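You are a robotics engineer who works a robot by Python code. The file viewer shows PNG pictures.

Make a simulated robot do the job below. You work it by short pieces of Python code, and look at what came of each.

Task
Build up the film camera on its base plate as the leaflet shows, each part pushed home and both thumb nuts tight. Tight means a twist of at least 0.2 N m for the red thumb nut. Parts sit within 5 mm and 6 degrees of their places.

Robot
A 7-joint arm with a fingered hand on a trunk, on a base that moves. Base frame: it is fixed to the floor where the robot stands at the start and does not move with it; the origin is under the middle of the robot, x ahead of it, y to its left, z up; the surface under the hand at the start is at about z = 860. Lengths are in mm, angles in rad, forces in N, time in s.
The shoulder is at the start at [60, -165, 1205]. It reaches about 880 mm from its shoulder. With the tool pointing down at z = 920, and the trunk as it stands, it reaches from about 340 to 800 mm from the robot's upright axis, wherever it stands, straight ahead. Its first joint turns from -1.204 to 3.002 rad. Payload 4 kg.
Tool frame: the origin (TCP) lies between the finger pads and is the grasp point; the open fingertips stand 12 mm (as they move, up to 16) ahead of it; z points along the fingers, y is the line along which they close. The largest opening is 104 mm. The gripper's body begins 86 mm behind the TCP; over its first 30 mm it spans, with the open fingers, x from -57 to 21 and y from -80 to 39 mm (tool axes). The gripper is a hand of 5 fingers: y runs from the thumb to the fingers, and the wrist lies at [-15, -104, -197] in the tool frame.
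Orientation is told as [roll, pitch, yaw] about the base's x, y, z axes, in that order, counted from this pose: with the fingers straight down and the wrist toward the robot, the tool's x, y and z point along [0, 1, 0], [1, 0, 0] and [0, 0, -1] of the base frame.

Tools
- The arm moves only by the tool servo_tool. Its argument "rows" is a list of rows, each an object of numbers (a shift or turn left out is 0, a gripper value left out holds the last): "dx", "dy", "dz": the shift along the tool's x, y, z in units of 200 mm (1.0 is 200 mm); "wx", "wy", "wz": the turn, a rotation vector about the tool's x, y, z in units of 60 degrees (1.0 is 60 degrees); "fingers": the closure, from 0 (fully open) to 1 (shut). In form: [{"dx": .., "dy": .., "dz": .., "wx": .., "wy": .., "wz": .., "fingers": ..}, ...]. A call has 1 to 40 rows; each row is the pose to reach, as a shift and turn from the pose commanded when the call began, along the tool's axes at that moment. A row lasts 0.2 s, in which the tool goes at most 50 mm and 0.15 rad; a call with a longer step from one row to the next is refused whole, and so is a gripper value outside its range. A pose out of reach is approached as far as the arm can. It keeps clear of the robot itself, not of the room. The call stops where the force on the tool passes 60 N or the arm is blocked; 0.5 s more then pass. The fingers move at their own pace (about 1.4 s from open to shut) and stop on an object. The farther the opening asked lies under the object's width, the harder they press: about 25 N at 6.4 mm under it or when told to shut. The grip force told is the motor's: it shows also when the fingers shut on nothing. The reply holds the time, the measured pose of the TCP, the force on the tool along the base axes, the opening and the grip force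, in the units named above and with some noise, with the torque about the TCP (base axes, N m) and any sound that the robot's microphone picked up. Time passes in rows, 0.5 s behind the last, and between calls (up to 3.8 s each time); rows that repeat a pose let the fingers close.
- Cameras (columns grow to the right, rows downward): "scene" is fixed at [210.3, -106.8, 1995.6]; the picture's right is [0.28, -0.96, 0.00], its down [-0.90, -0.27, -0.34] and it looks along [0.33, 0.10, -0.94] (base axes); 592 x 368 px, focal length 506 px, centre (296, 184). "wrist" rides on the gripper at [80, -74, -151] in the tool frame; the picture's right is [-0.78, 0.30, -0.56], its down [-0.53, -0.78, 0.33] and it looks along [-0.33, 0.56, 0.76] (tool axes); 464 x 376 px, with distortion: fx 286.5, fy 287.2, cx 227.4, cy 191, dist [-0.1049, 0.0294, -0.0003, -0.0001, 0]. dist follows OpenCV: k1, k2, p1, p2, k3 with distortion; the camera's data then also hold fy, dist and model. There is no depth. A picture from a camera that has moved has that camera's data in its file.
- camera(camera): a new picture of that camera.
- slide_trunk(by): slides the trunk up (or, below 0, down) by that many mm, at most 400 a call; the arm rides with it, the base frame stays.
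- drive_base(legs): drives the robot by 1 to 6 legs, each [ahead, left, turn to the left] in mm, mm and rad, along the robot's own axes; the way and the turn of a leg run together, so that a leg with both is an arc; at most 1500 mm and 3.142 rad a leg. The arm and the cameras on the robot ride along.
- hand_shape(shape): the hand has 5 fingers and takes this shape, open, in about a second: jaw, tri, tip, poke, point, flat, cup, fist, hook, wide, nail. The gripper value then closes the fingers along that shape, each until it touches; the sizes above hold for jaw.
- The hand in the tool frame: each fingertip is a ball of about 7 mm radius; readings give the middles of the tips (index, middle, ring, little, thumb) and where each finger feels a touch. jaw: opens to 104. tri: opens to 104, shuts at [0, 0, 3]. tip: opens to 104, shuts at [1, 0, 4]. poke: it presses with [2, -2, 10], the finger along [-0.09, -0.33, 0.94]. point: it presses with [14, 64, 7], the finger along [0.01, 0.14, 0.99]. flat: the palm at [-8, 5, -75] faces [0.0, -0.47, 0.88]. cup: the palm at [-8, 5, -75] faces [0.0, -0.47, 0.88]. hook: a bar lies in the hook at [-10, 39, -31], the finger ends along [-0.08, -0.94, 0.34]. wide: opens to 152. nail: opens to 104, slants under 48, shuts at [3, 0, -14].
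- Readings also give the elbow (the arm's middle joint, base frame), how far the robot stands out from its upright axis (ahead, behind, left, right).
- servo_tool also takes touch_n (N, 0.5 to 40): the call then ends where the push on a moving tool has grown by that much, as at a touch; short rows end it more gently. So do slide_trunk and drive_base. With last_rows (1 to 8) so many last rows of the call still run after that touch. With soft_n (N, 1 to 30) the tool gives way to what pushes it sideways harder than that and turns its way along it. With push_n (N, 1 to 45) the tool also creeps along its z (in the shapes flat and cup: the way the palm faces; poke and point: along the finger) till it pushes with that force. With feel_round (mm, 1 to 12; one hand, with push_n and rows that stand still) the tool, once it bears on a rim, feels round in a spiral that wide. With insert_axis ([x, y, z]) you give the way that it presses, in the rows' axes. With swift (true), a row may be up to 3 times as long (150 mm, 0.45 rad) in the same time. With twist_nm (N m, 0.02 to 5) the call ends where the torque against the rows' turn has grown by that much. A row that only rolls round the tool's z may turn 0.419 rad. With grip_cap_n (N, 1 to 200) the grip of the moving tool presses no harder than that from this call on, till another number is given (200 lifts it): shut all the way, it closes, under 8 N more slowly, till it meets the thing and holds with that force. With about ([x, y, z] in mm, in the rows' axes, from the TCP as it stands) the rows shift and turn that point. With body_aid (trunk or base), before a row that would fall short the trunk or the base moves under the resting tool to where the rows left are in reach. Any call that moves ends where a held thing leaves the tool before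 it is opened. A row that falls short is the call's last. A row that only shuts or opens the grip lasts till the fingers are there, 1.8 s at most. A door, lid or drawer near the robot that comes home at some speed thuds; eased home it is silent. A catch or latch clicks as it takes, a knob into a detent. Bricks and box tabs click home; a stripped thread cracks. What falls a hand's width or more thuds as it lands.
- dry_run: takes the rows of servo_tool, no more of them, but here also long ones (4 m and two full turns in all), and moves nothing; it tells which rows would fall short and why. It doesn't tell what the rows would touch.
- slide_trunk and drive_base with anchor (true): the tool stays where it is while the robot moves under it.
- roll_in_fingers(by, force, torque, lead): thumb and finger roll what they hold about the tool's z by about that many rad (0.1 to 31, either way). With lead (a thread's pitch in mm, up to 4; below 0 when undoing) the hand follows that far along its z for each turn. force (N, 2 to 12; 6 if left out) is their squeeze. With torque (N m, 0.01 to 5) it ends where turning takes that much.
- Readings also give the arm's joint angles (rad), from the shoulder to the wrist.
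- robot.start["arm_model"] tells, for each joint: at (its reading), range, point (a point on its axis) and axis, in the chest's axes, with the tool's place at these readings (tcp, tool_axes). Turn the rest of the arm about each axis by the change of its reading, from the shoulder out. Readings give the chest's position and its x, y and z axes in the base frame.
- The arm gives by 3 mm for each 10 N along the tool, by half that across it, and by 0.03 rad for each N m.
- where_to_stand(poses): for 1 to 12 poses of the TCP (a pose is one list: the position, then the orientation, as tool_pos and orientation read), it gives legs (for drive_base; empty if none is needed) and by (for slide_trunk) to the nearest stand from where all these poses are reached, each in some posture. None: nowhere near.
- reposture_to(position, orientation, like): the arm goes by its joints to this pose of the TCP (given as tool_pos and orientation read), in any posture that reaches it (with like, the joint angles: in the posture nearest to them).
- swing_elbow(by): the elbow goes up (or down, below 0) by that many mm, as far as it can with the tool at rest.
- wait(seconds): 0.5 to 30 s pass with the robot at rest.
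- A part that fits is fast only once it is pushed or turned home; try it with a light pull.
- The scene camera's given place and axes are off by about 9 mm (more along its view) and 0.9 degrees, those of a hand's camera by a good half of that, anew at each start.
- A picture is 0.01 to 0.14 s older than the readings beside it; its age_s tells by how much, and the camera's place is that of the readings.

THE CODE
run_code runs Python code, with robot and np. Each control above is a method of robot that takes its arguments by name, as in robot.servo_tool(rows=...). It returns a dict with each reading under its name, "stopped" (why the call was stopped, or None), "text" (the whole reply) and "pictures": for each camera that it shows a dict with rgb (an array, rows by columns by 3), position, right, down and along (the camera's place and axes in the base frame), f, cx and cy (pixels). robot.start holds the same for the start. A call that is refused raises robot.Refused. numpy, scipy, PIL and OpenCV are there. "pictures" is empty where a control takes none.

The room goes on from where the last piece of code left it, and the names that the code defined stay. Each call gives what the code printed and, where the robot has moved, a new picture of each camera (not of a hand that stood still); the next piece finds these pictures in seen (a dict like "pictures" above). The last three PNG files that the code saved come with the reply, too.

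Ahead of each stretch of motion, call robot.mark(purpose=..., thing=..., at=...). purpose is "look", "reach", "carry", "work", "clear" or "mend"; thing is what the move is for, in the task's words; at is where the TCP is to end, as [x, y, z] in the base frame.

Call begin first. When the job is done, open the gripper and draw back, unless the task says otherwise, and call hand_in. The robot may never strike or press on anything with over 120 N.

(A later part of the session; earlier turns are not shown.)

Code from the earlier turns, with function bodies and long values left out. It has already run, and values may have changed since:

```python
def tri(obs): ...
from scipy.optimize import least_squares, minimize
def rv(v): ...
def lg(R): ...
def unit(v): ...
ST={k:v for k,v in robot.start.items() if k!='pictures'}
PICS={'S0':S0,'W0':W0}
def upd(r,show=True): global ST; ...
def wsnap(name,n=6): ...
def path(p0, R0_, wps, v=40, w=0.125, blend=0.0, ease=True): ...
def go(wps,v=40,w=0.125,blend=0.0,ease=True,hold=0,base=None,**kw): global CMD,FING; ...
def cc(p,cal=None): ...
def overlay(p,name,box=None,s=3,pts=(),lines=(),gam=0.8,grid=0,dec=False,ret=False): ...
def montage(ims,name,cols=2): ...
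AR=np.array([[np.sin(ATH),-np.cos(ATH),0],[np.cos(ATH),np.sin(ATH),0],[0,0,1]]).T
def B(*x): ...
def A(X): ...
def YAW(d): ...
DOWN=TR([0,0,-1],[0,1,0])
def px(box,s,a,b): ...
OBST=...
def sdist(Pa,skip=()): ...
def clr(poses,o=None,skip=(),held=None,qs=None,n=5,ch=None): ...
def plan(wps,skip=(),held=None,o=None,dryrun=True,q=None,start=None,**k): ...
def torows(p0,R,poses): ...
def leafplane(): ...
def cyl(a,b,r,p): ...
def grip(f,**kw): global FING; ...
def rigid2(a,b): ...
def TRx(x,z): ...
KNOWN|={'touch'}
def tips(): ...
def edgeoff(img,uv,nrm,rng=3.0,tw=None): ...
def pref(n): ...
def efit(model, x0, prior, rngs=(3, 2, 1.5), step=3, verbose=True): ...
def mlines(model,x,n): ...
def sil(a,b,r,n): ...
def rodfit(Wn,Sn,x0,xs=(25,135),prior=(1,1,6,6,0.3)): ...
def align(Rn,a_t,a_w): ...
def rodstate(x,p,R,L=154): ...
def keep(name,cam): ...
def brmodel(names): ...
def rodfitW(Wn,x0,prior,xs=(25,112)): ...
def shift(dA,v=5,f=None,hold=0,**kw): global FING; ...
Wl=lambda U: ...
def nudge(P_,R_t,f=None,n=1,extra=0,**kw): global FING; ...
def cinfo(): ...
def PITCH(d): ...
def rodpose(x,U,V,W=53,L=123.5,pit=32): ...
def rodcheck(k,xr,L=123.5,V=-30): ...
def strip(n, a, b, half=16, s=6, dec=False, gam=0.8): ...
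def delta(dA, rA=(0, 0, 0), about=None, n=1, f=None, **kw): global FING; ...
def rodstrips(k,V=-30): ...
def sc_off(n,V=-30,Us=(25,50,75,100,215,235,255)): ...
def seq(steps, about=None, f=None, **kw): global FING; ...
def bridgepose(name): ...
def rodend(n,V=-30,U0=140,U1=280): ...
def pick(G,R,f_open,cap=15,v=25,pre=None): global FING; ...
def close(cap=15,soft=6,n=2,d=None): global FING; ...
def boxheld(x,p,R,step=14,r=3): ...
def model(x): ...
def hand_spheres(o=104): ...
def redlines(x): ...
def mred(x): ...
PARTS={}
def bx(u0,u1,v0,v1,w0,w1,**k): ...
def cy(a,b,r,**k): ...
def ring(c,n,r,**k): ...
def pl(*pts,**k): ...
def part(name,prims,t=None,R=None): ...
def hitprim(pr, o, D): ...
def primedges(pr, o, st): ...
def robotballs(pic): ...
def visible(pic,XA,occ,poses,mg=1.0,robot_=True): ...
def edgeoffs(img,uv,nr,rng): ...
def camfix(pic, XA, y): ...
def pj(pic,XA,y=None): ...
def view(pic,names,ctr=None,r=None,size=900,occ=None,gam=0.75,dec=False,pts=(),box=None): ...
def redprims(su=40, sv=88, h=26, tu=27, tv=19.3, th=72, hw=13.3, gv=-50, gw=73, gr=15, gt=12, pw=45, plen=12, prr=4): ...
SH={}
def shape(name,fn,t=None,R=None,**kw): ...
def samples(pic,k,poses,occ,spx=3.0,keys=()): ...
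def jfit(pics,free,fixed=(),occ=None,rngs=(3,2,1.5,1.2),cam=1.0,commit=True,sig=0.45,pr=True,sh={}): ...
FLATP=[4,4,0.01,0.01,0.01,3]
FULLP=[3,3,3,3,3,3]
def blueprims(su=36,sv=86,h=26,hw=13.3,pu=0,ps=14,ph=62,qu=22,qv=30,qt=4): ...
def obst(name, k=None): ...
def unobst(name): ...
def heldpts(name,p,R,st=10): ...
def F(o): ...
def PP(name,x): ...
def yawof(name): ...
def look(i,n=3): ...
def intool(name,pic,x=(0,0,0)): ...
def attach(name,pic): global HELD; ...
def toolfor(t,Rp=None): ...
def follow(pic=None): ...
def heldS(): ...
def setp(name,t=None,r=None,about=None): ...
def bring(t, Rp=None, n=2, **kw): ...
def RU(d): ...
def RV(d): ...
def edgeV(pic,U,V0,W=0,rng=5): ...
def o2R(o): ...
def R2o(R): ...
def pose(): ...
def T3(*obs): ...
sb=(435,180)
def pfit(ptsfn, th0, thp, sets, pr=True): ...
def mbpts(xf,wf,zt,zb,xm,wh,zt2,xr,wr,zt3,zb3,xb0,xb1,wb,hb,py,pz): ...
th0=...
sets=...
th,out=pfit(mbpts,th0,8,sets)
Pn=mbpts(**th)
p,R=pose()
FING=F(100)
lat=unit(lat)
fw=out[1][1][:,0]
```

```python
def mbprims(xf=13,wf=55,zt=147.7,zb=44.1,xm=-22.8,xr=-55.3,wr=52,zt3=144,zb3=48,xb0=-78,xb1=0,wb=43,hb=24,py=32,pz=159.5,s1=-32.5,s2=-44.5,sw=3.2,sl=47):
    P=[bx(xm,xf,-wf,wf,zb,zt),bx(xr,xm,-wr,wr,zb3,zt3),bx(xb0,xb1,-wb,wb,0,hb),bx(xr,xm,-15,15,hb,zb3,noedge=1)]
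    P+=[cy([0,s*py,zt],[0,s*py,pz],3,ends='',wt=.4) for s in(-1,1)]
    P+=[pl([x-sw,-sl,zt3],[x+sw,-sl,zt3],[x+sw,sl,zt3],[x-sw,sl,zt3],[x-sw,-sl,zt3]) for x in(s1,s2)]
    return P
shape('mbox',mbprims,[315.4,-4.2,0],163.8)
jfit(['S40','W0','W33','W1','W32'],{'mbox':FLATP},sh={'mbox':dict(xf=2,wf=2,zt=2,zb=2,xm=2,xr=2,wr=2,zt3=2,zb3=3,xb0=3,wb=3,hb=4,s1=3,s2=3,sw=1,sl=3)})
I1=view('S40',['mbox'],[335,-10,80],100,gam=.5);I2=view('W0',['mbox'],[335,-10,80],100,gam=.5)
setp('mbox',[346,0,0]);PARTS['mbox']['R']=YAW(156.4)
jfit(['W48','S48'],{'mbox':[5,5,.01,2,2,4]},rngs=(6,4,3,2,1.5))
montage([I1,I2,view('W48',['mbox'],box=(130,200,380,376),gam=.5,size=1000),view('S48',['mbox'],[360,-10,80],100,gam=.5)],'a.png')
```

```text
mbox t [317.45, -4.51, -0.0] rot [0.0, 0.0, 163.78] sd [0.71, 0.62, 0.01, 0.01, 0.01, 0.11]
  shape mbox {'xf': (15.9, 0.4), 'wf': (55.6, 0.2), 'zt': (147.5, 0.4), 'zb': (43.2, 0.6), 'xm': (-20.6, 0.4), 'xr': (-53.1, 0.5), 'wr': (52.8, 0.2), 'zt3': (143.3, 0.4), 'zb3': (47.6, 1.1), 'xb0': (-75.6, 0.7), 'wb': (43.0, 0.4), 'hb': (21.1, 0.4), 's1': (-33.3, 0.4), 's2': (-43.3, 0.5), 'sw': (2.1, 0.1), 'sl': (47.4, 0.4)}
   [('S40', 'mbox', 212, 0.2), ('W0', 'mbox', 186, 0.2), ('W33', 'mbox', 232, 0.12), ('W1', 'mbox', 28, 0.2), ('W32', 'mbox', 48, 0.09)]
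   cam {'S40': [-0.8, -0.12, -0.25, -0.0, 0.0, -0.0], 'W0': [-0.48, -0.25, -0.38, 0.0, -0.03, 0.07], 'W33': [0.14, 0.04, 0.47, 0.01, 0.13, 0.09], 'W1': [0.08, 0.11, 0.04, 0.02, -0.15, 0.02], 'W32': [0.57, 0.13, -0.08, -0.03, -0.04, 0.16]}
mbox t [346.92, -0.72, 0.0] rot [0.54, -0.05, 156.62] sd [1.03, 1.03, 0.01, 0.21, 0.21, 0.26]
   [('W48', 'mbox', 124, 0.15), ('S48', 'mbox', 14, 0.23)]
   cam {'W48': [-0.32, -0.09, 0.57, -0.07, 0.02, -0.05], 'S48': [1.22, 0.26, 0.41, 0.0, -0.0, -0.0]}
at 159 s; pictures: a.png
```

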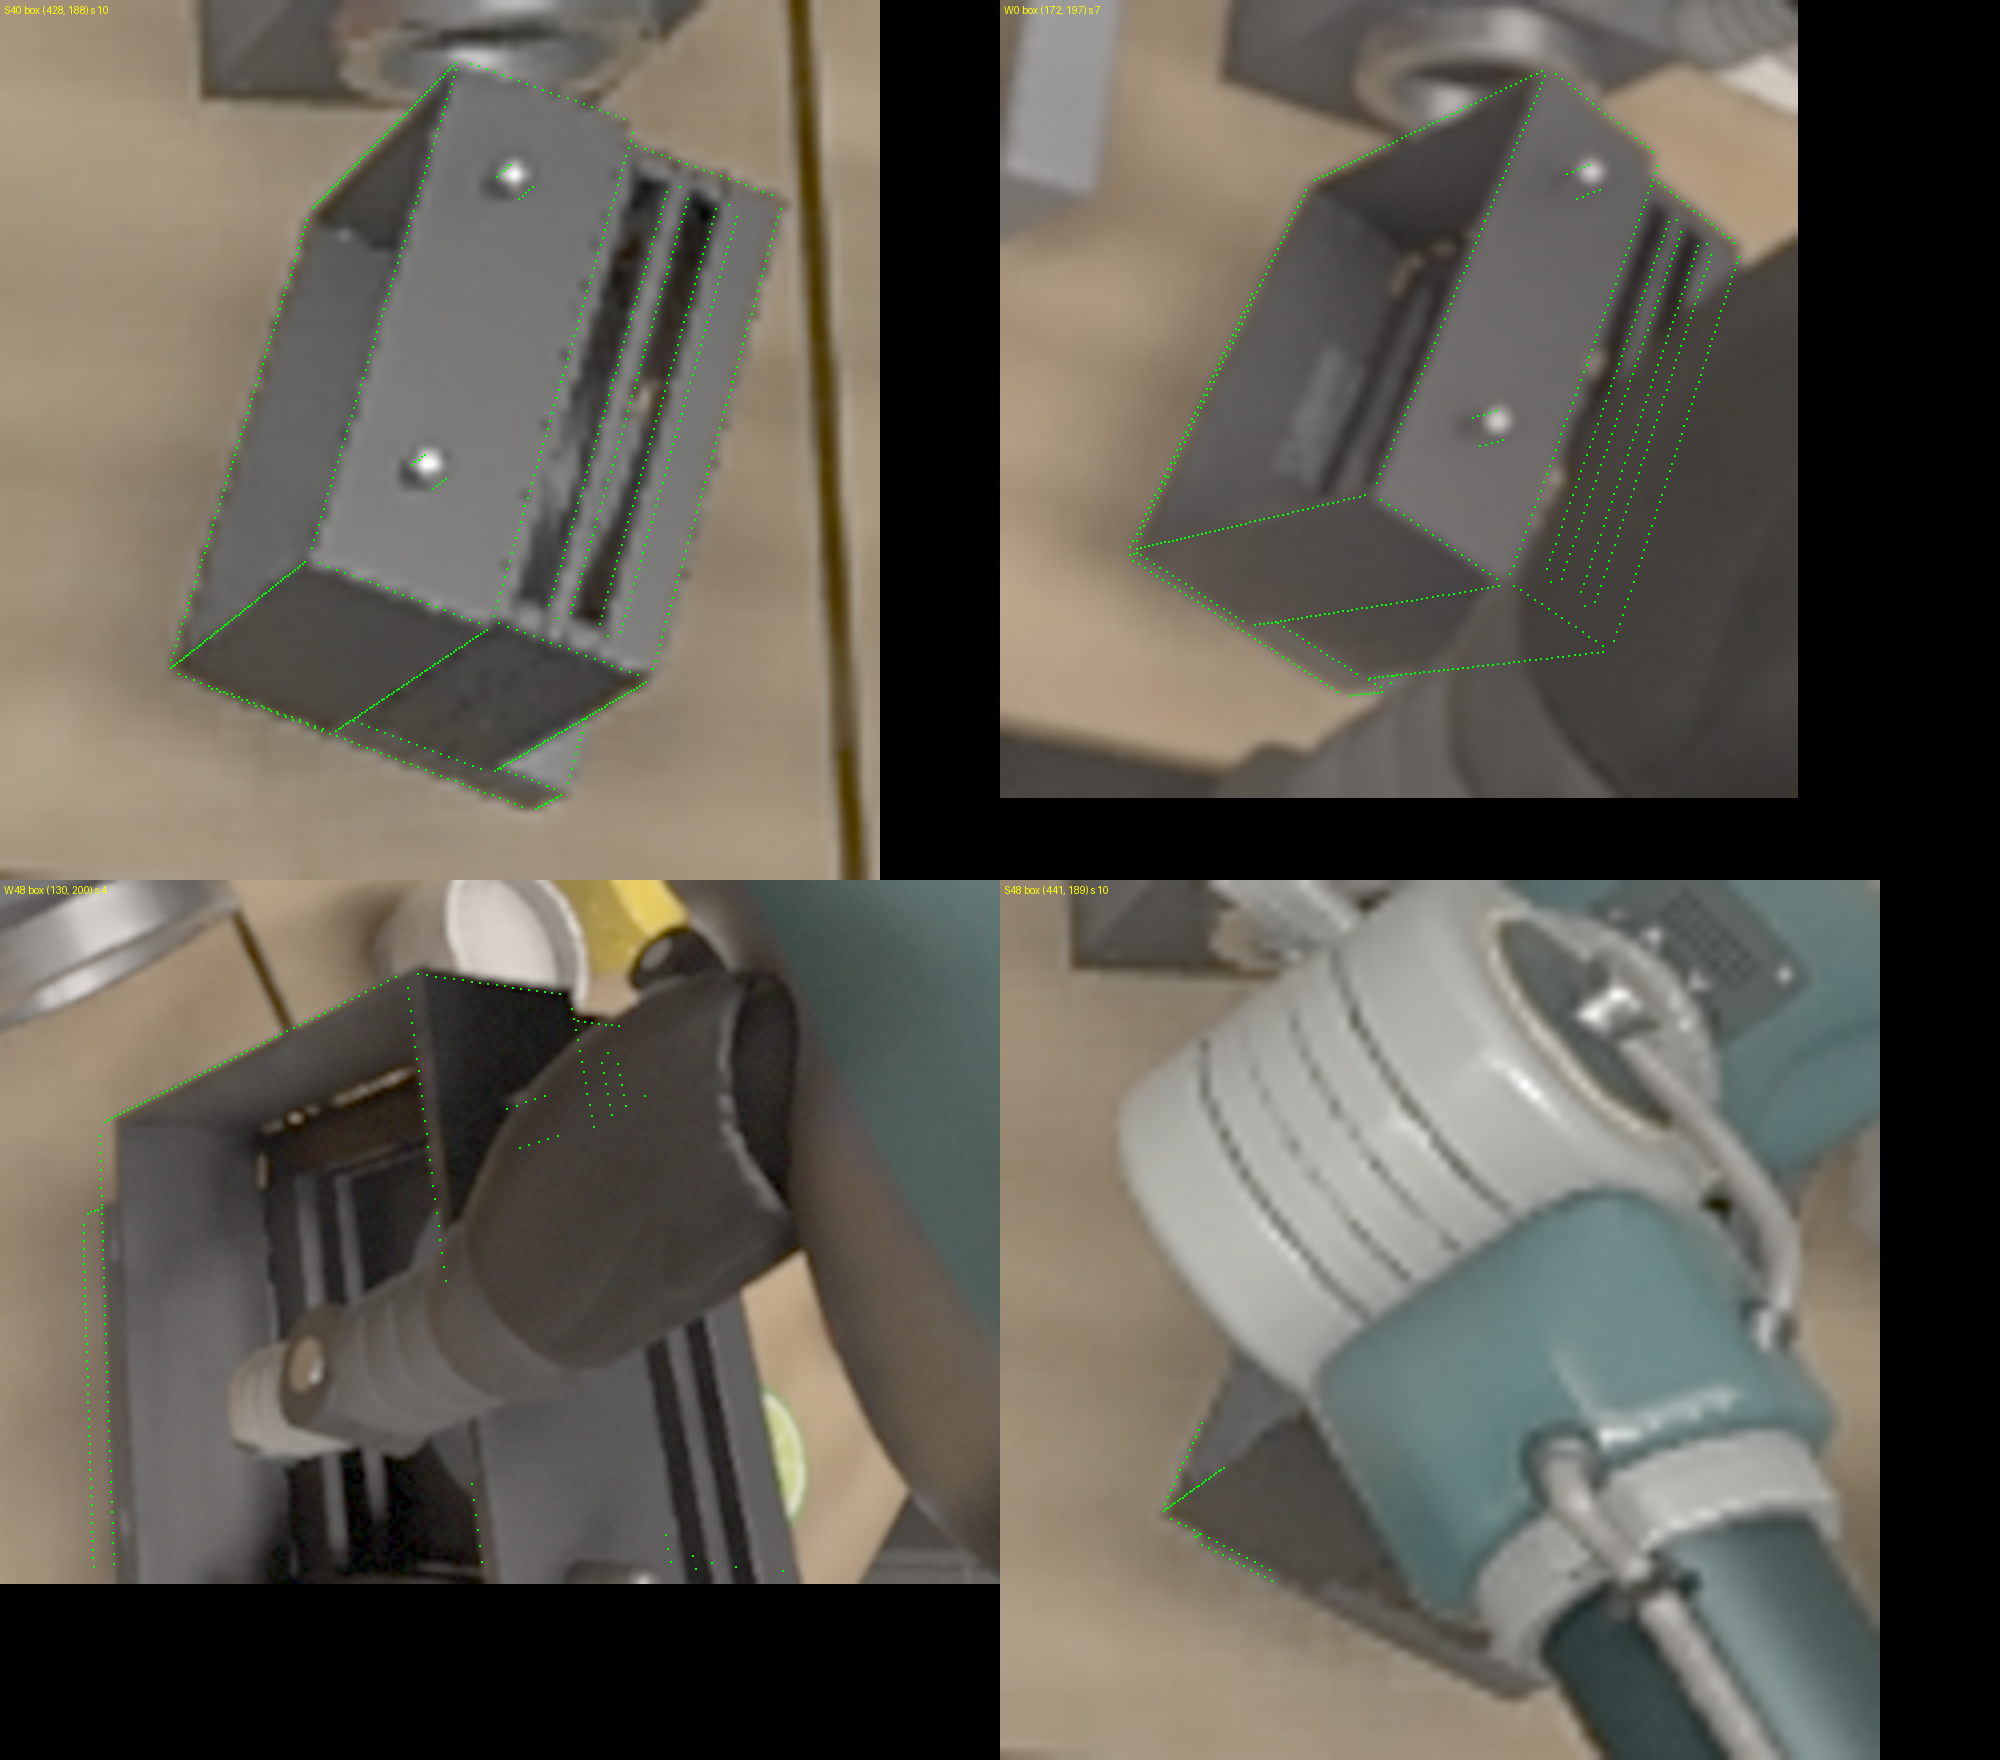

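```python
SH['mbox'][1].update(s1=-27.5,s2=-38.6,sw=3.3,xf=15);PARTS['mbox']['prims']=mbprims(**SH['mbox'][1]);PARTS['mbox']['R']=YAW(156.6)
del OBST['hood'];obst('mbox')
pn,Rn=pose();an=A(pn)
g=PP('blue',[3,-2,4.5]);Rg=YAW(yawof('blue'))@DOWN;print(g)
wps=[(B(an+[-7,3,12]),Rn,F(100),15),(B(an+[-12,6,62]),Rn,F(100),30),(B(250,190,175),YAW(-15)@Rg,F(100)),(B(g+[0,-14,80]),Rg,F(100)),(B(g+[0,-3,26]),Rg,F(100),25)]
ps,qs=plan(wps)
clr(ps[3:],qs=qs[3:],n=8)
```

```text
[217.9 288.2  17.5]
rows 15 err 0.0 q [1.2, 0.81, -1.39, 0.98, 1.27, -0.72, 0.22] margin [1.61, 1.01, 1.05, 0.55, 1.59, 0.7, 1.52] elbowA [ 270.8 -129.4  312.4]
clear: [('mbox#0', 0, 'row0', 's17'), ('wall', 5, 'row14', 's7'), ('body', 7, 'row0', 's0'), ('blue#0', 9, 'row14', 's0'), ('mbox#4', 15, 'row0', 's11')]
every row is in reach

clear: [('wall', 5, 'row11', 's7'), ('blue#0', 9, 'row11', 's0'), ('blue#2', 17, 'row11', 's11'), ('blue#1', 22, 'row11', 's11'), ('table', 32, 'row11', 's0'), ('mbox#0', 32, 'row0', 's17'), ('body', 41, 'row11', 's23'), ('mbox#4', 42, 'row0', 's17')]
at 159 s; pictures: scene, wrist
```

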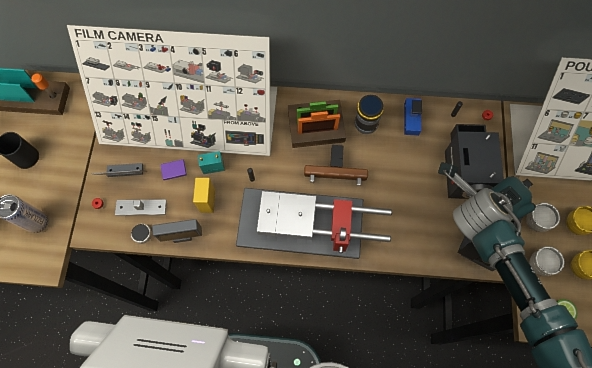

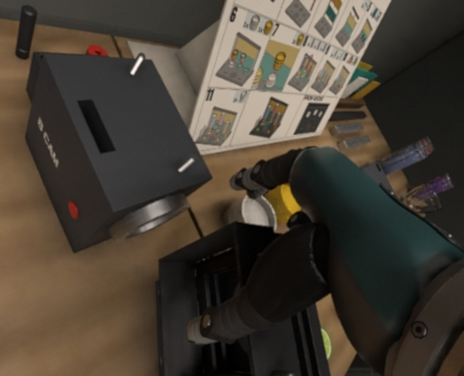

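```python
import copy
_CONST={k:np.array(globals()[k]).copy() for k in('AO','AR','CR','CT','DOWN','RG','LFO','LE','LUP','LN')}
def guard():
    for k,v in _CONST.items(): assert np.array_equal(np.array(globals()[k]),v),'constant changed: '+k
def go(wps,v=40,w=0.125,blend=0.0,ease=True,hold=0,**kw):
    global FING,CMD
    guard();p0,R=pose();ps=path(p0,R,wps,v,w,blend,ease);ps+=ps[-1:]*hold
    while ps:
        n=len(ps) if len(ps)<=40 else min(40,len(ps)-8)
        seg,ps=ps[:n],ps[n:]
        r=upd(robot.servo_tool(rows=torows(p0,R,seg),**kw));FING=seg[-1][2];p0,R=seg[-1][:2];CMD=(p0,R)
        if r['stopped']:
            CMD=None;break
    pc,Rc=pose();print('  atA',A(pc),'errA',(pc-seg[-1][0])@AR,np.degrees(lg(Rc@seg[-1][1].T))@AR,'FA',np.array(ST['force'])@AR,'q',ST['joint angles'])
    return r
KNOWN=set(KNOWN)|{'stops so far'}
robot.mark(purpose='reach',thing='blue lens support',at=B(g).round().tolist())
go(wps)
pics=look(49)
jfit(pics,{'blue':FLATP},cam=1.0);c,Rt=intool('blue','W49');print(c,np.round(Rt,3),ST['fingertips'])
montage([view('W49',['blue'],size=1000),view('S49',['blue','red','mbox'],[250,130,50],240)],'a.png')
```

```text
t 162.5 pos [843.5, -198.8, 906.9] ori [-0.1 -0.1 12.4] F [0.5, 0.8, 0.1] T [0.02, -0.01, 0.0] open 95.4 grip 0.1 | stop: None 
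  atA [219.  287.6  44.6] errA [1.2 2.4 1.1] [ 0.1 -0.  -0.4] FA [-0.7  0.6  0.1] q [1.223, 0.819, -1.442, 1.004, 1.274, -0.703, 0.258]
blue t [215.67, 289.96, 13.0] rot [0.0, -0.0, 1.77] sd [0.8, 0.84, 0.01, 0.01, 0.01, 0.22]
   [('W49', 'blue', 204, 0.14), ('S49', 'blue', 31, 0.18)]
   cam {'W49': [0.31, -0.06, -0.92, 0.22, -0.21, -0.01], 'S49': [-0.94, 0.21, -0.02, 0.0, 0.0, 0.0]}
[ 1.8  2.7 32.5] [[-1.  0.  0.]
 [ 0.  1. -0.]
 [-0. -0. -1.]] [[9.0, 54.9, 3.7], [-8.0, 57.1, 3.5], [-24.9, -7.0, -55.7], [-36.3, -7.8, -62.2], [0.0, -57.2, 2.2]]
at 163 s; pictures: scene, wrist, a.png
```

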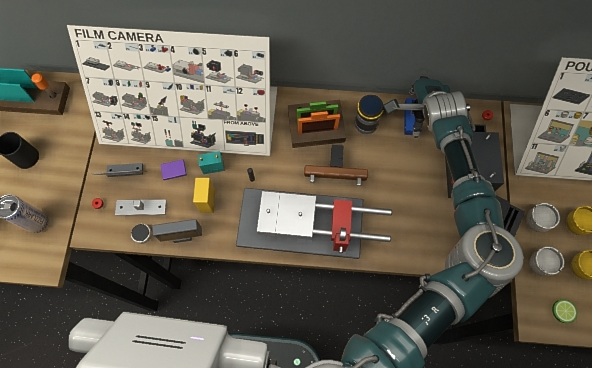

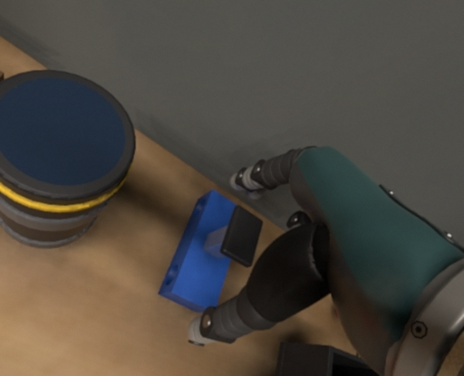

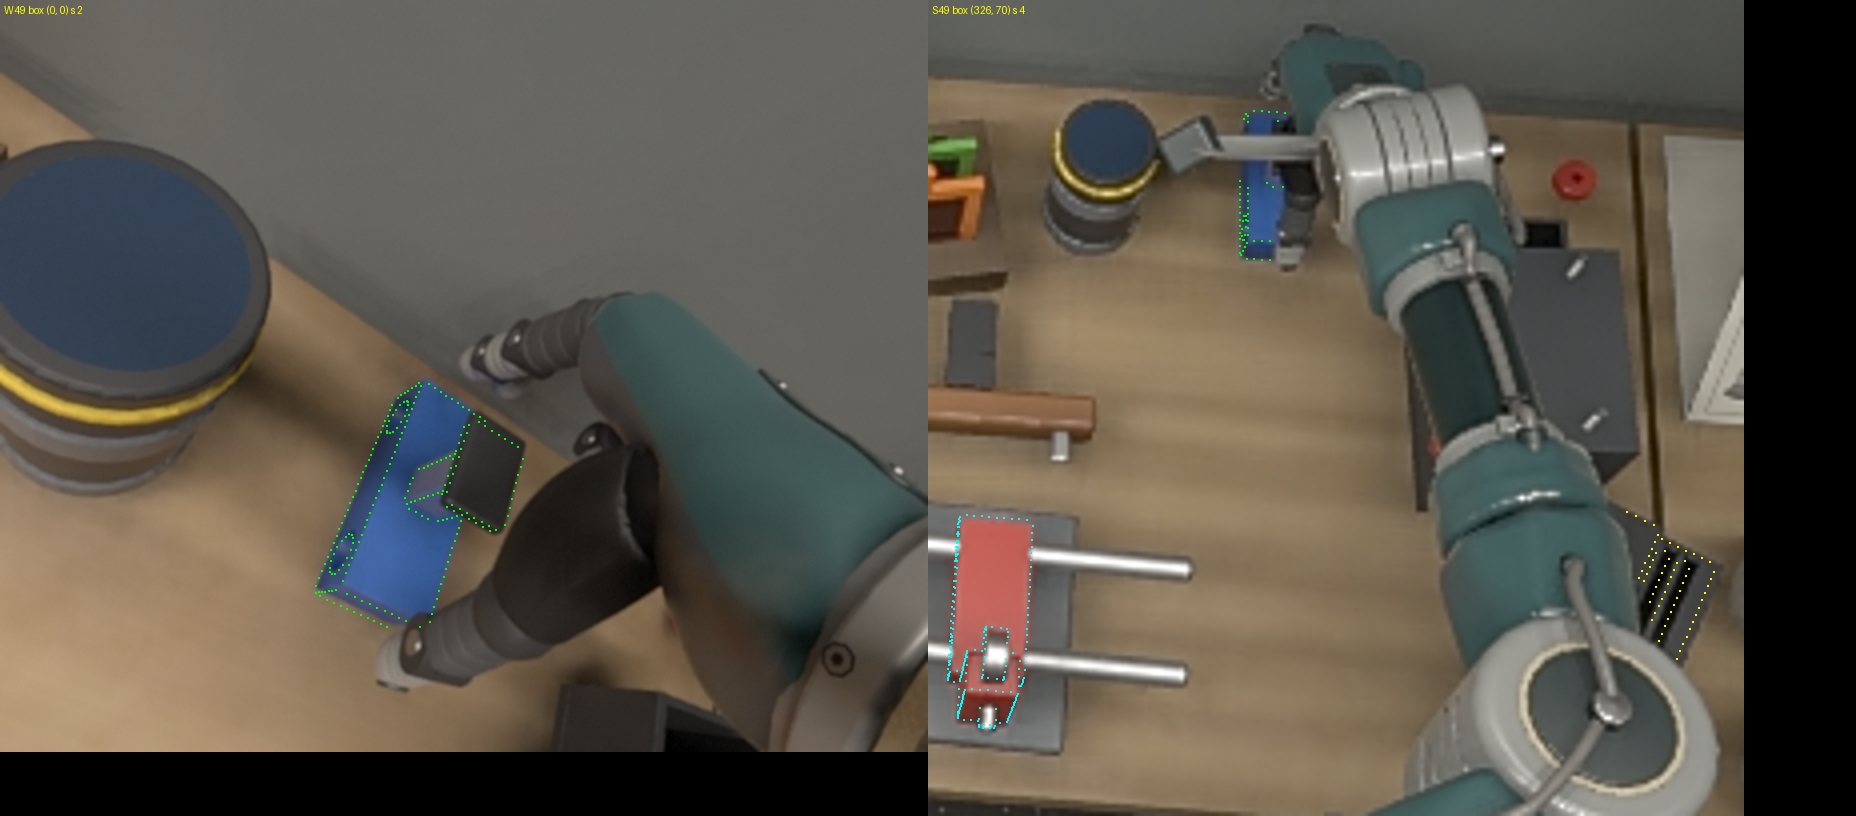

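```python
def tmove(d,n=1,f=None,**kw):
    # straight shift in tool axes
    global FING
    f=FING if f is None else f;d=np.array(d,float)
    r=upd(robot.servo_tool(rows=[dict(dx=float(d[0]*k/n/200),dy=float(d[1]*k/n/200),dz=float(d[2]*k/n/200),fingers=f) for k in range(1,n+1)],**kw));FING=f;return r
def trows(L,**kw):
    global FING
    r=upd(robot.servo_tool(rows=[dict(dx=float(x[0]/200),dy=float(x[1]/200),dz=float(x[2]/200),fingers=float(x[3] if len(x)>3 else FING)) for x in L],**kw));FING=L[-1][3] if len(L[-1])>3 else FING;return r
r=trows([(-0.5,2.2,5),(-0.5,2.3,11),(-0.5,2.3,17),(-0.5,2.3,23),(-0.5,2.3,27.5)],touch_n=4);print(ST.get('touch'))
if not r['stopped']:
    close(soft=6)
    wsnap('W50',2);jfit(['W50'],{'blue':FLATP});attach('blue','W50')
    view('W50',['blue'],size=1000).save('a.png')
```

```text
t 164.3 pos [846.2, -196.8, 879.6] ori [ 0.  -0.1 12.4] F [0.5, -0.1, 1.4] T [0.01, -0.07, 0.0] open 95.4 grip 0.2 | stop: None 
[[8.8, 45.5, -5.4], None, None, None, None]
t 165.4 pos [844.9, -197.6, 879.7] ori [-0.1 -0.1 12.4] F [-0.2, 0.3, -0.2] T [-0.01, -0.02, 0.01] open 86.8 grip 5.7 | stop: None 
  tips [[8.1, 53.5, 4.2], [-8.9, 50.4, 4.4], [0.9, -48.3, 2.1]] touch [[9.3, 45.5, -7.4], [-9.0, 45.7, 4.5], None, None, [1.1, -41.7, 1.6]] dz [-11.6, 0.1, None, None, -0.5]
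blue t [216.19, 289.73, 13.0] rot [0.0, -0.0, 1.52] sd [0.89, 0.88, 0.01, 0.01, 0.01, 0.22]
   [('W50', 'blue', 263, 0.11)]
   cam {'W50': [0.02, -0.01, -0.88, 0.15, -0.23, -0.0]}
held blue at [0.9 2.9 5.7] rot off deg [-0.  -0.1 -0.4]
at 165 s; pictures: scene, wrist, a.png
```

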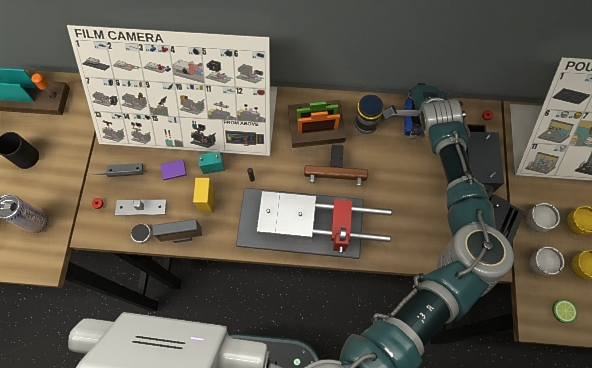

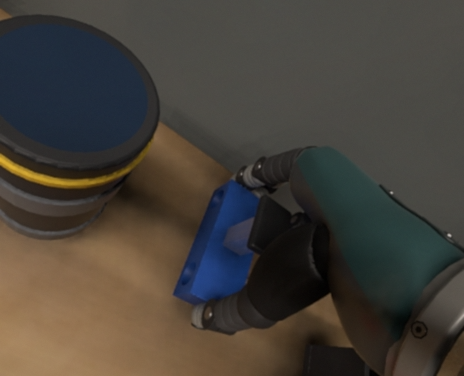

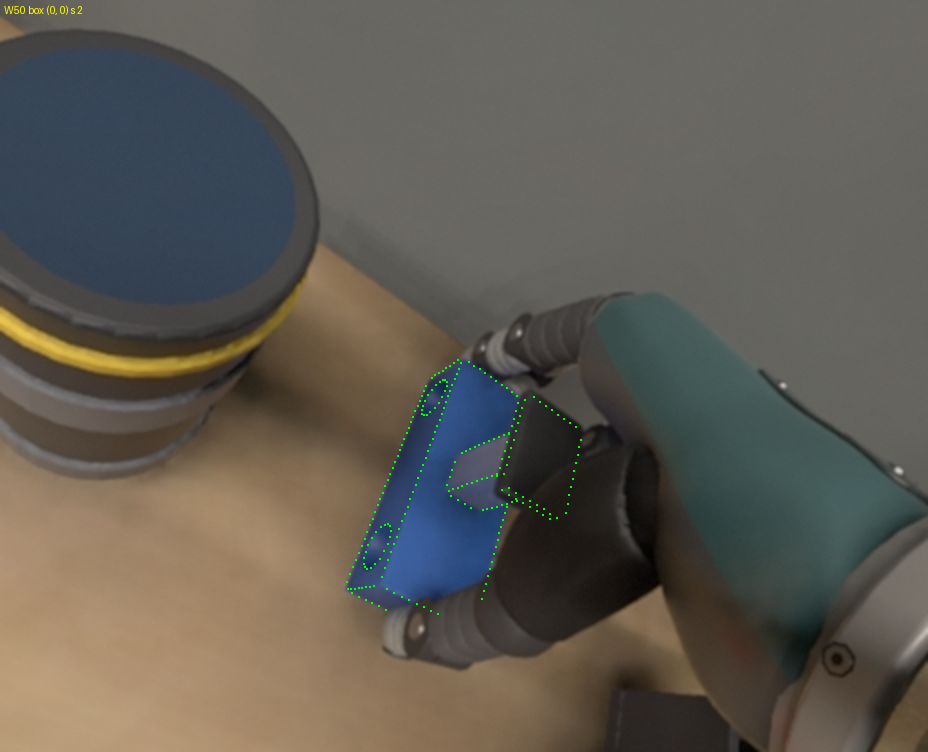

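```python
unobst('blue')
pn,Rn=pose();Pa,Ra=toolfor([194,-0.7,52.7]);print(A(Pa))
wps=[(pn+AR@[0,-8,25],Rn,1.0,18),(toolfor([212,200,62])[0],Ra,1.0),(toolfor([204,10,56])[0],Ra,1.0),(Pa,Ra,1.0,12)]
ps,qs=plan(wps,held=heldS(),o=88,skip=('table',),dryrun=False)
robot.mark(purpose='carry',thing='blue lens support',at=Pa.round().tolist())
go(wps,grip_cap_n=16);cinfo()
pics=look(51);follow('W51')
jfit(pics,{'blue':FULLP},fixed=['base','rodN','rodF'],occ=['red'],rngs=(5,3,2,1.5,1.2));attach('blue','W51')
montage([view('W51',['blue','rodN','rodF','base'],size=930,occ=['red']),view('S51',['blue','rodN','rodF','base','red'],[130,0,50],150)],'a.png')
```

```text
[194.9  -3.6  58.4]
rows 12 err 0.0 q [0.96, 1.58, -1.49, 2.19, 0.63, -0.72, 1.08] margin [1.77, 0.99, 1.08, 0.33, 1.58, 1.24, 1.92] elbowA [ 378.9 -343.   393.4]
clear: [('rodN', 6, 'row11', 's116'), ('rodF', 6, 'row11', 's126'), ('wall', 8, 'row0', 's2'), ('body', 32, 'row0', 's23'), ('ant2', 44, 'row0', 's15')]
t 168.8 pos [552.7, -231.6, 919.1] ori [ 0.3  0.3 11.4] F [-0.6, 0.0, -1.7] T [0.01, 0.01, -0.02] open 87.0 grip 16.0 | stop: None 
  atA [195.8  -4.4  56.4] errA [ 1.  -0.8 -2. ] [-0.3  0.2  0.6] FA [-0.1 -0.6 -1.7] q [0.977, 1.574, -1.496, 2.19, 0.644, -0.726, 1.061]
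  tips [[9.0, 51.8, 4.9], [-9.3, 49.7, 3.9], [0.6, -47.2, 3.6]] touch [[9.4, 46.4, -5.5], [-9.1, 46.7, 3.8], None, None, [0.0, -42.0, 1.8]] dz [-10.4, -0.1, None, None, -1.8]
blue t [196.07, -0.07, 48.06] rot [-0.38, -0.12, 0.61] sd [0.13, 0.16, 0.32, 0.15, 0.13, 0.11]
   [('W51', 'blue', 232, 0.1), ('W51', 'base', 118, 0.24), ('W51', 'rodN', 90, 0.22), ('W51', 'rodF', 97, 0.31), ('S51', 'blue', 37, 0.18), ('S51', 'base', 243, 0.2), ('S51', 'rodN', 18, 0.28), ('S51', 'rodF', 40, 0.19)]
   cam {'W51': [-0.72, -0.7, 1.71, -0.3, -0.14, -0.06], 'S51': [-1.56, -0.38, -2.09, -0.0, 0.0, -0.0]}
held blue at [0.4 2.8 6.9] rot off deg [ 0.3 -0.6 -0.5]
at 169 s; pictures: scene, wrist, a.png
```

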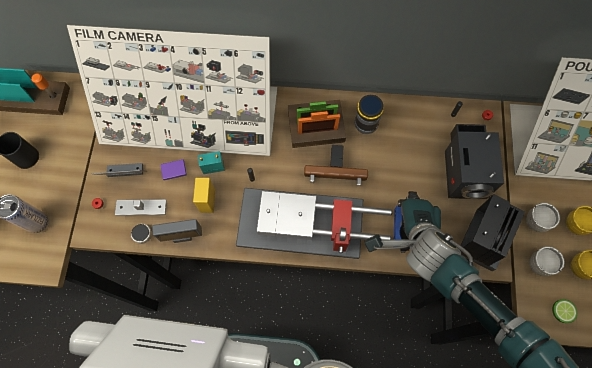

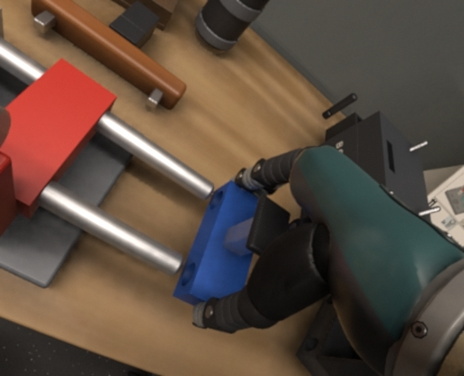

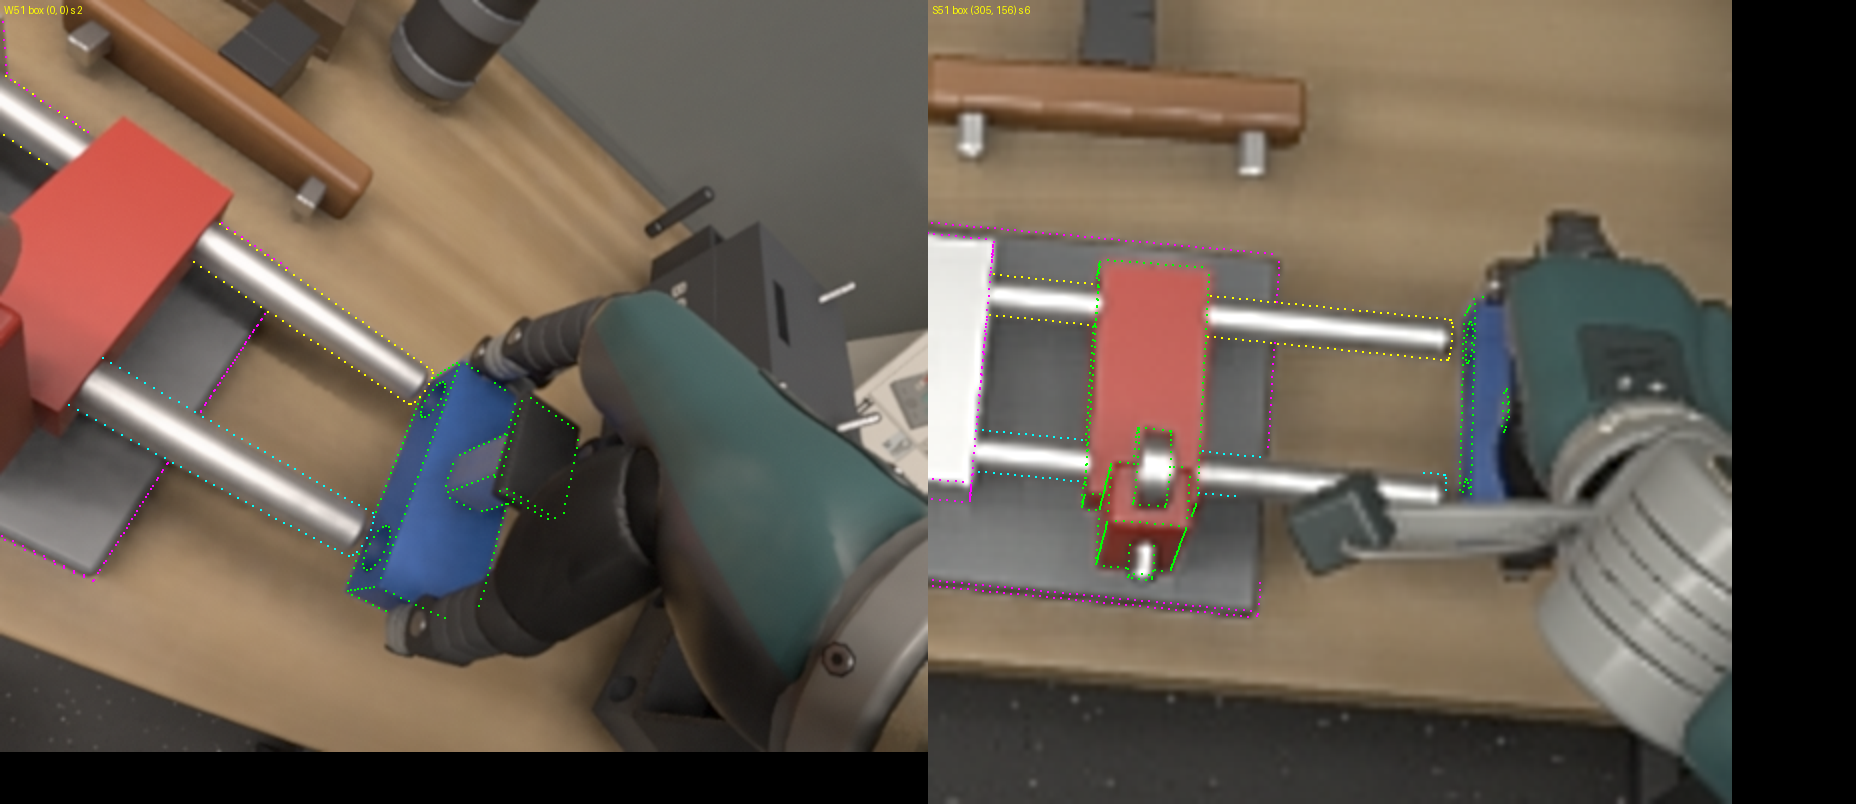

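```python
RODP=[1,.3,.3,.01,.6,.4]
jfit(pics,{'blue':FULLP,'red':[2,1,1,1,1,1],'rodN':RODP,'rodF':RODP},fixed=['base'],rngs=(2,1.5,1.2));attach('blue','W51')
print(PP('rodN',[169,0,0]),PP('rodF',[169,0,0]),PP('blue',[-18,-30,0]),PP('blue',[-18,30,0]))
montage([view('W51',['blue','rodN','rodF','red'],box=(130,150,290,320),size=930,dec=True),view('W51',[],box=(130,150,290,320),size=930,dec=True,gam=.6)],'a.png')
```

```text
blue t [196.0, -0.55, 49.6] rot [-0.57, -0.31, 0.48] sd [0.13, 0.2, 0.38, 0.16, 0.14, 0.11]
red t [60.89, -1.75, 53.67] rot [0.66, 0.29, 0.46] sd [0.1, 0.24, 0.42, 0.25, 0.15, 0.08]
rodN t [1.2, -30.0, 52.94] rot [-0.0, 0.7, 0.04] sd [0.35, 0.18, 0.29, 0.01, 0.31, 0.12]
rodF t [0.9, 29.88, 52.96] rot [-0.0, 0.37, -0.11] sd [0.34, 0.19, 0.25, 0.01, 0.27, 0.17]
   [('W51', 'blue', 236, 0.09), ('W51', 'red', 139, 0.12), ('W51', 'rodN', 89, 0.16), ('W51', 'rodF', 96, 0.17), ('W51', 'base', 111, 0.21), ('S51', 'blue', 38, 0.19), ('S51', 'red', 123, 0.19), ('S51', 'rodN', 18, 0.27), ('S51', 'rodF', 39, 0.18), ('S51', 'base', 242, 0.18)]
   cam {'W51': [0.31, -0.83, 0.08, -0.14, 0.1, 0.06], 'S51': [-1.68, -0.29, -2.74, -0.0, 0.0, -0.0]}
held blue at [0.3 2.8 7.1] rot off deg [ 0.3 -0.6 -0.5]
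[170.2 -29.9  50.9] [169.9  29.6  51.9] [178.2 -30.7  49.8] [177.7  29.3  49.2]
at 169 s; pictures: a.png
```

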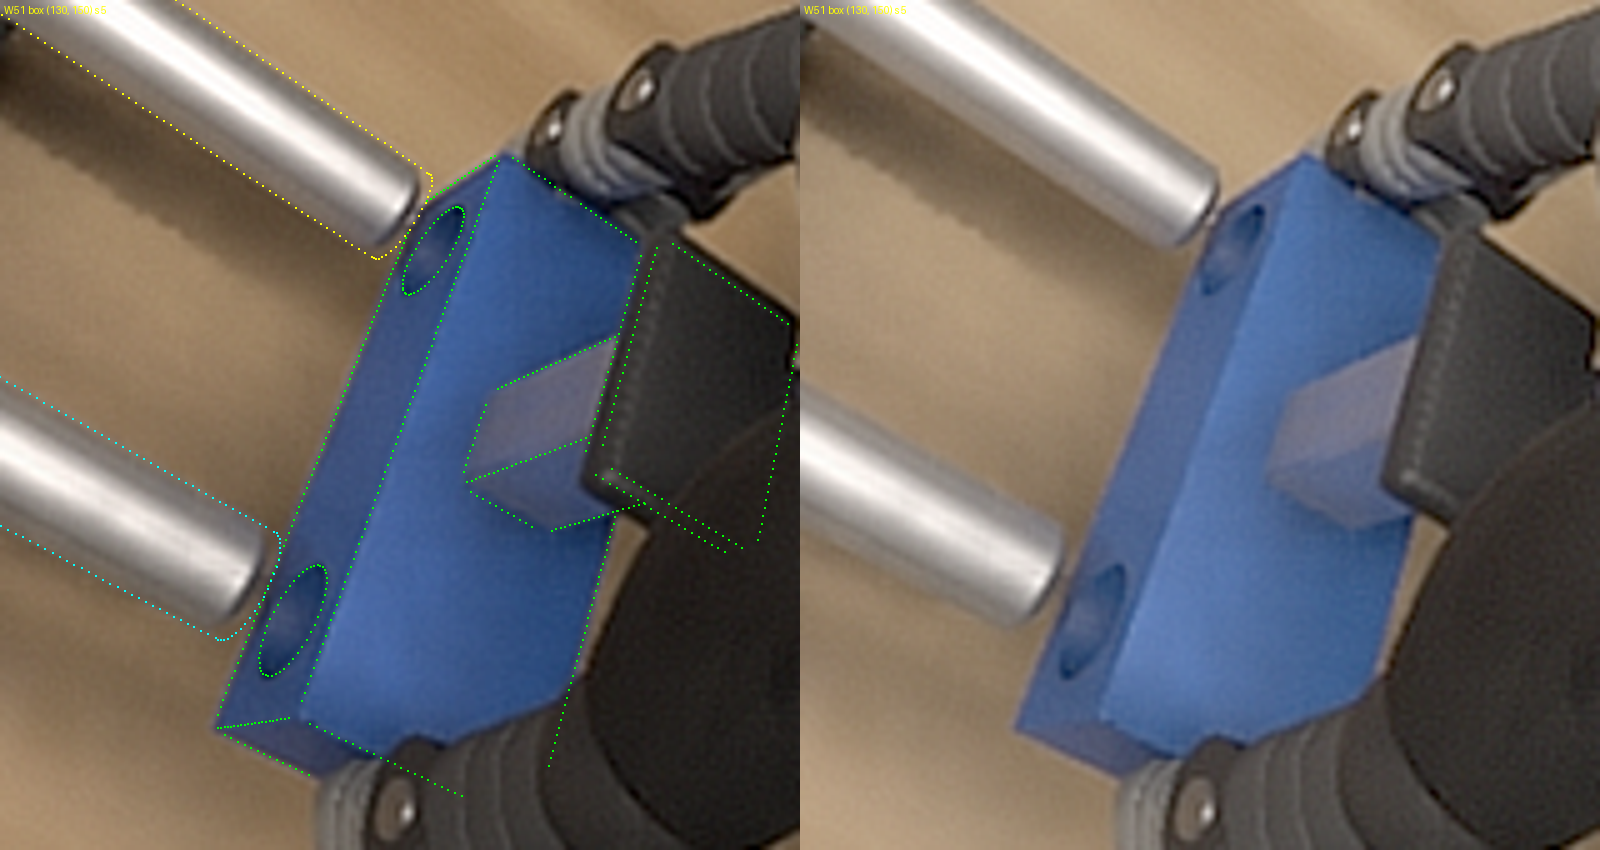

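```python
robot.mark(purpose='work',thing='blue lens support',at=toolfor([58,0,53])[0].round().tolist())
c=PARTS['blue']['t'];r_=[0.8,0.5,-0.4]
r=seq([([-3,0.6,2.2],r_)]+[([-u,0.6,2.2],r_) for u in(7,11,15,19,23)],about=c,touch_n=6)
pics=look(52,2);follow('W52')
jfit(pics,{'blue':FULLP},fixed=['base','rodN','rodF','red']);attach('blue','W52');cinfo()
montage([view('W52',['blue','rodN','rodF','red'],box=(100,120,290,320),size=950),view('S52',['blue','rodN','rodF','base','red'],[130,0,50],120)],'a.png')
```

```text
t 170.4 pos [549.4, -212.0, 922.1] ori [ 0.4 -0.4 10.4] F [-0.3, -0.3, -3.1] T [-0.02, -0.01, -0.01] open 87.0 grip 16.0 | stop: None 
  moved [-21.9   0.4   2.3] [ 0.8  0.1 -0.9] nowA [174.3  -4.1  58.7] FA [ 0.2 -0.4 -3.1] TA [0.01, -0.02, -0.01]
blue t [174.65, -1.62, 53.99] rot [0.54, -1.61, -0.27] sd [0.11, 0.15, 0.26, 0.12, 0.11, 0.11]
   [('W52', 'blue', 219, 0.13), ('W52', 'base', 117, 0.41), ('W52', 'rodN', 31, 0.25), ('W52', 'rodF', 98, 0.18), ('W52', 'red', 269, 0.31), ('S52', 'blue', 33, 0.24), ('S52', 'base', 236, 0.19), ('S52', 'rodN', 15, 0.38), ('S52', 'rodF', 30, 0.18), ('S52', 'red', 109, 0.18)]
   cam {'W52': [1.11, 0.74, -1.32, -0.29, 0.33, 0.33], 'S52': [-1.77, -0.06, -3.46, -0.0, 0.0, -0.0]}
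held blue at [0.  2.8 7. ] rot off deg [ 0.2 -1.7 -0.9]
  tips [[9.0, 51.8, 4.9], [-9.3, 49.7, 3.9], [0.6, -47.2, 3.6]] touch [[9.3, 45.3, -4.9], [-9.7, 45.6, 4.1], None, None, [0.1, -42.5, 0.8]] dz [-9.8, 0.2, None, None, -2.8]
at 171 s; pictures: scene, wrist, a.png
```

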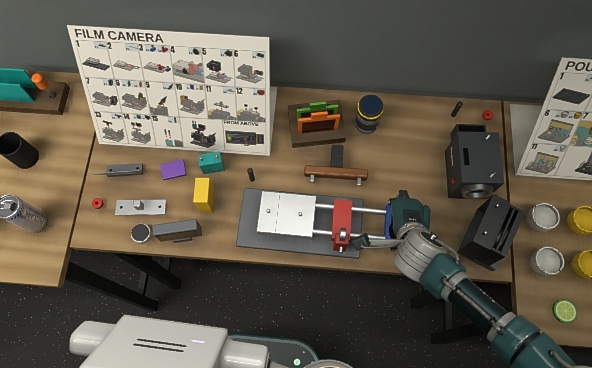

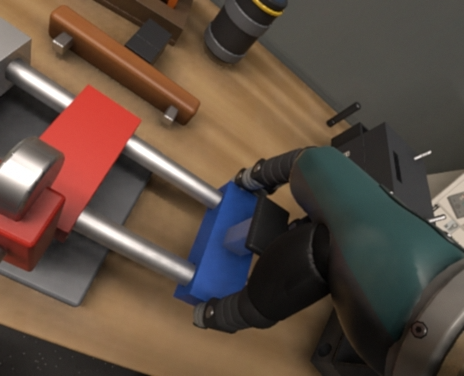

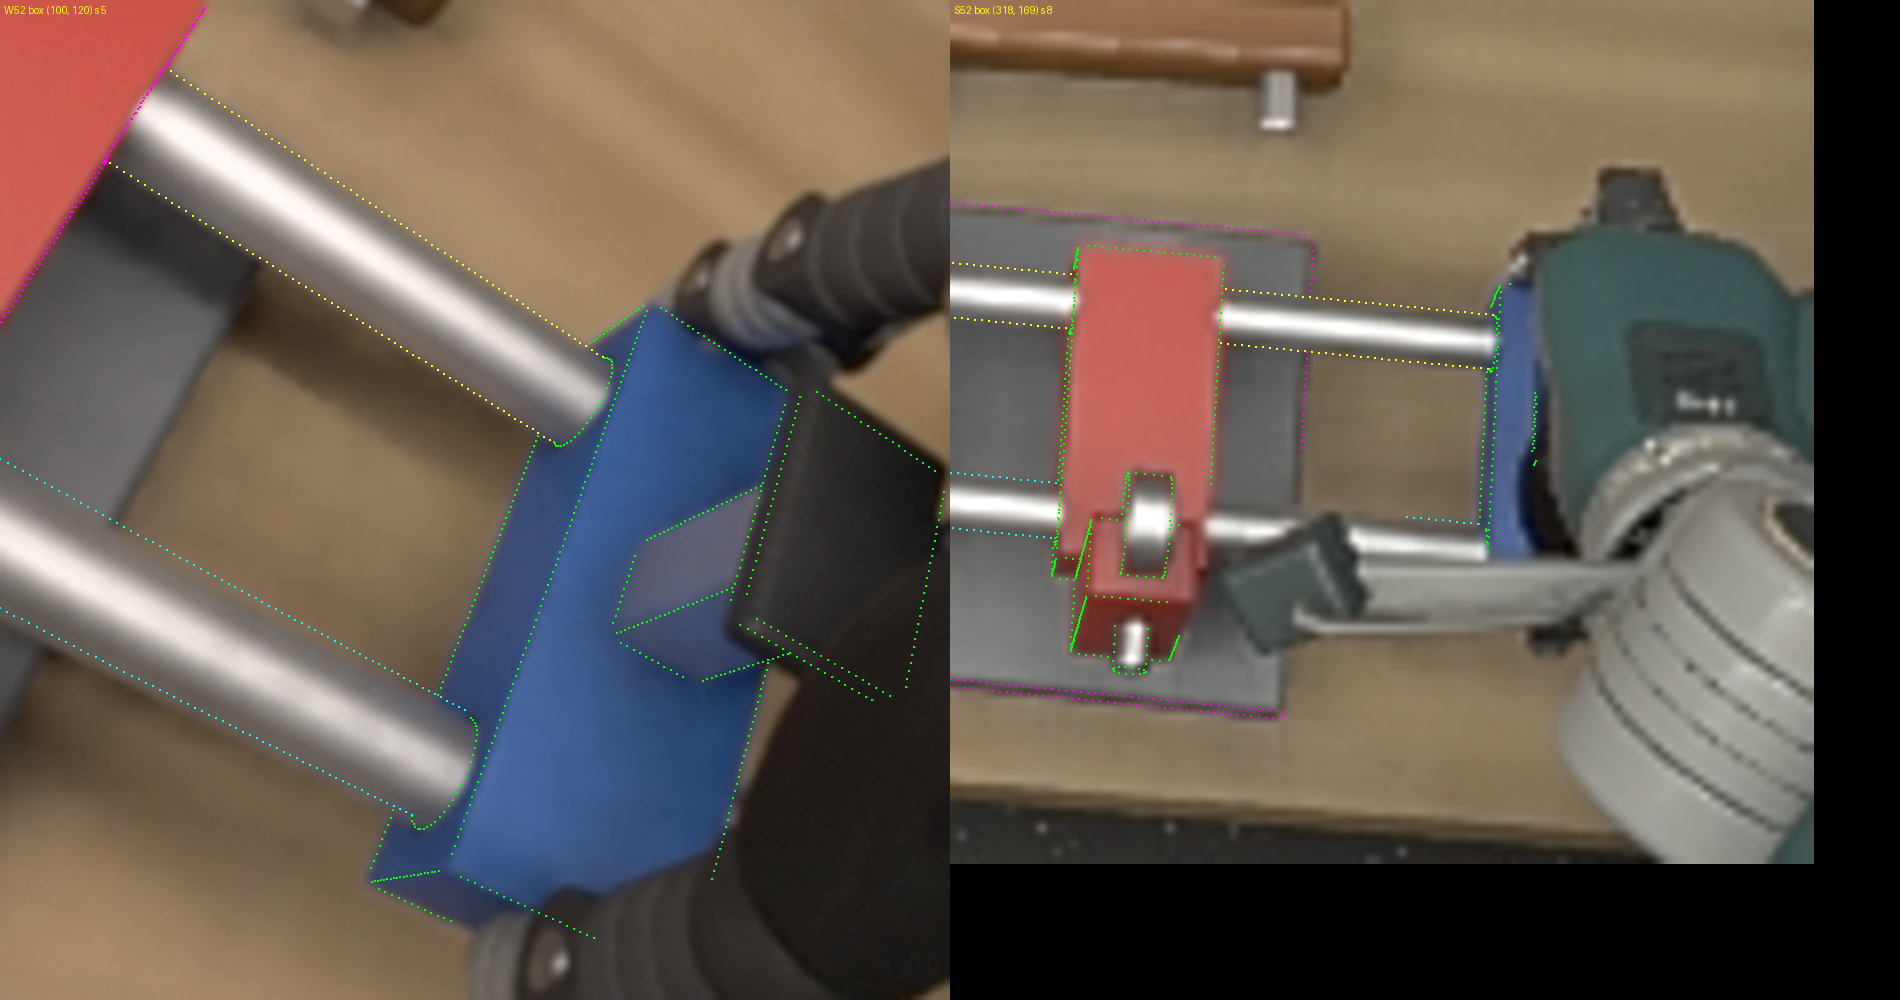

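```python
shift([-123,0.6,0.6],v=10,touch_n=8);cinfo();print(ST['text'][-300:])
pics=look(53,2);follow('W53');setp('red',[20,-0.5,53],[0,0,0])
jfit(pics,{'blue':FULLP,'red':FULLP},fixed=['base'],occ=['rodN','rodF']);attach('blue','W53')
montage([view('W53',['blue','red','base'],size=950),view('S53',['blue','rodN','rodF','base','red'],[50,0,50],140)],'a.png')
```

```text
t 176.4 pos [527.6, -94.5, 922.2] ori [ 0.2 -0.5 10.5] F [0.1, -5.9, -3.6] T [-0.02, -0.02, 0.0] open 85.3 grip 16.8 | stop: stopped in row 13: the force on the tool changed by as much as was asked; the commanded pose now lies on the row's line, as far along as the tool got {'stopped in row 13': "the force on the tool changed by as much as was asked; the commanded pose now lies on the row's line, as far along as the tool got"}
  moved [-118.1   -0.3    2. ] nowA [56.2 -4.4 60.7] FA [ 5.8 -1.  -3.6] TA [0.02, -0.02, 0.0]
  tips [[7.8, 50.5, 4.9], [-9.3, 49.7, 3.9], [-1.6, -47.8, 3.0]] touch [[7.7, 44.6, -4.8], [-9.3, 45.1, 4.1], None, None, [-1.2, -43.1, 0.2]] dz [-9.7, 0.2, None, None, -2.8]
n: [81.7, -2.7, 1269.1]
chest axes: [[0.9797, 0.2005, -0.0017], [-0.2005, 0.9797, 0.0045], [0.0026, -0.004, 1.0]]
stops so far: 1, the hardest at 64 N
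stopped in row 13: the force on the tool changed by as much as was asked; the commanded pose now lies on the row's line, as far along as the tool got
blue t [58.12, -1.37, 55.29] rot [-0.37, -2.45, -0.45] sd [0.33, 0.44, 0.6, 0.2, 0.17, 0.27]
red t [20.34, -0.17, 53.0] rot [-0.13, 0.4, -0.28] sd [0.09, 0.14, 0.25, 0.1, 0.12, 0.08]
   [('W53', 'blue', 118, 0.14), ('W53', 'red', 190, 0.16), ('W53', 'base', 291, 0.19), ('S53', 'red', 42, 0.17), ('S53', 'base', 171, 0.17)]
   cam {'W53': [0.32, -1.68, -0.92, 0.2, 0.24, 0.05], 'S53': [-1.8, -0.13, -2.82, -0.0, 0.0, -0.0]}
held blue at [-1.5  2.   6.4] rot off deg [ 0.5 -2.5 -0.4]
at 176 s; pictures: scene, wrist, a.png
```

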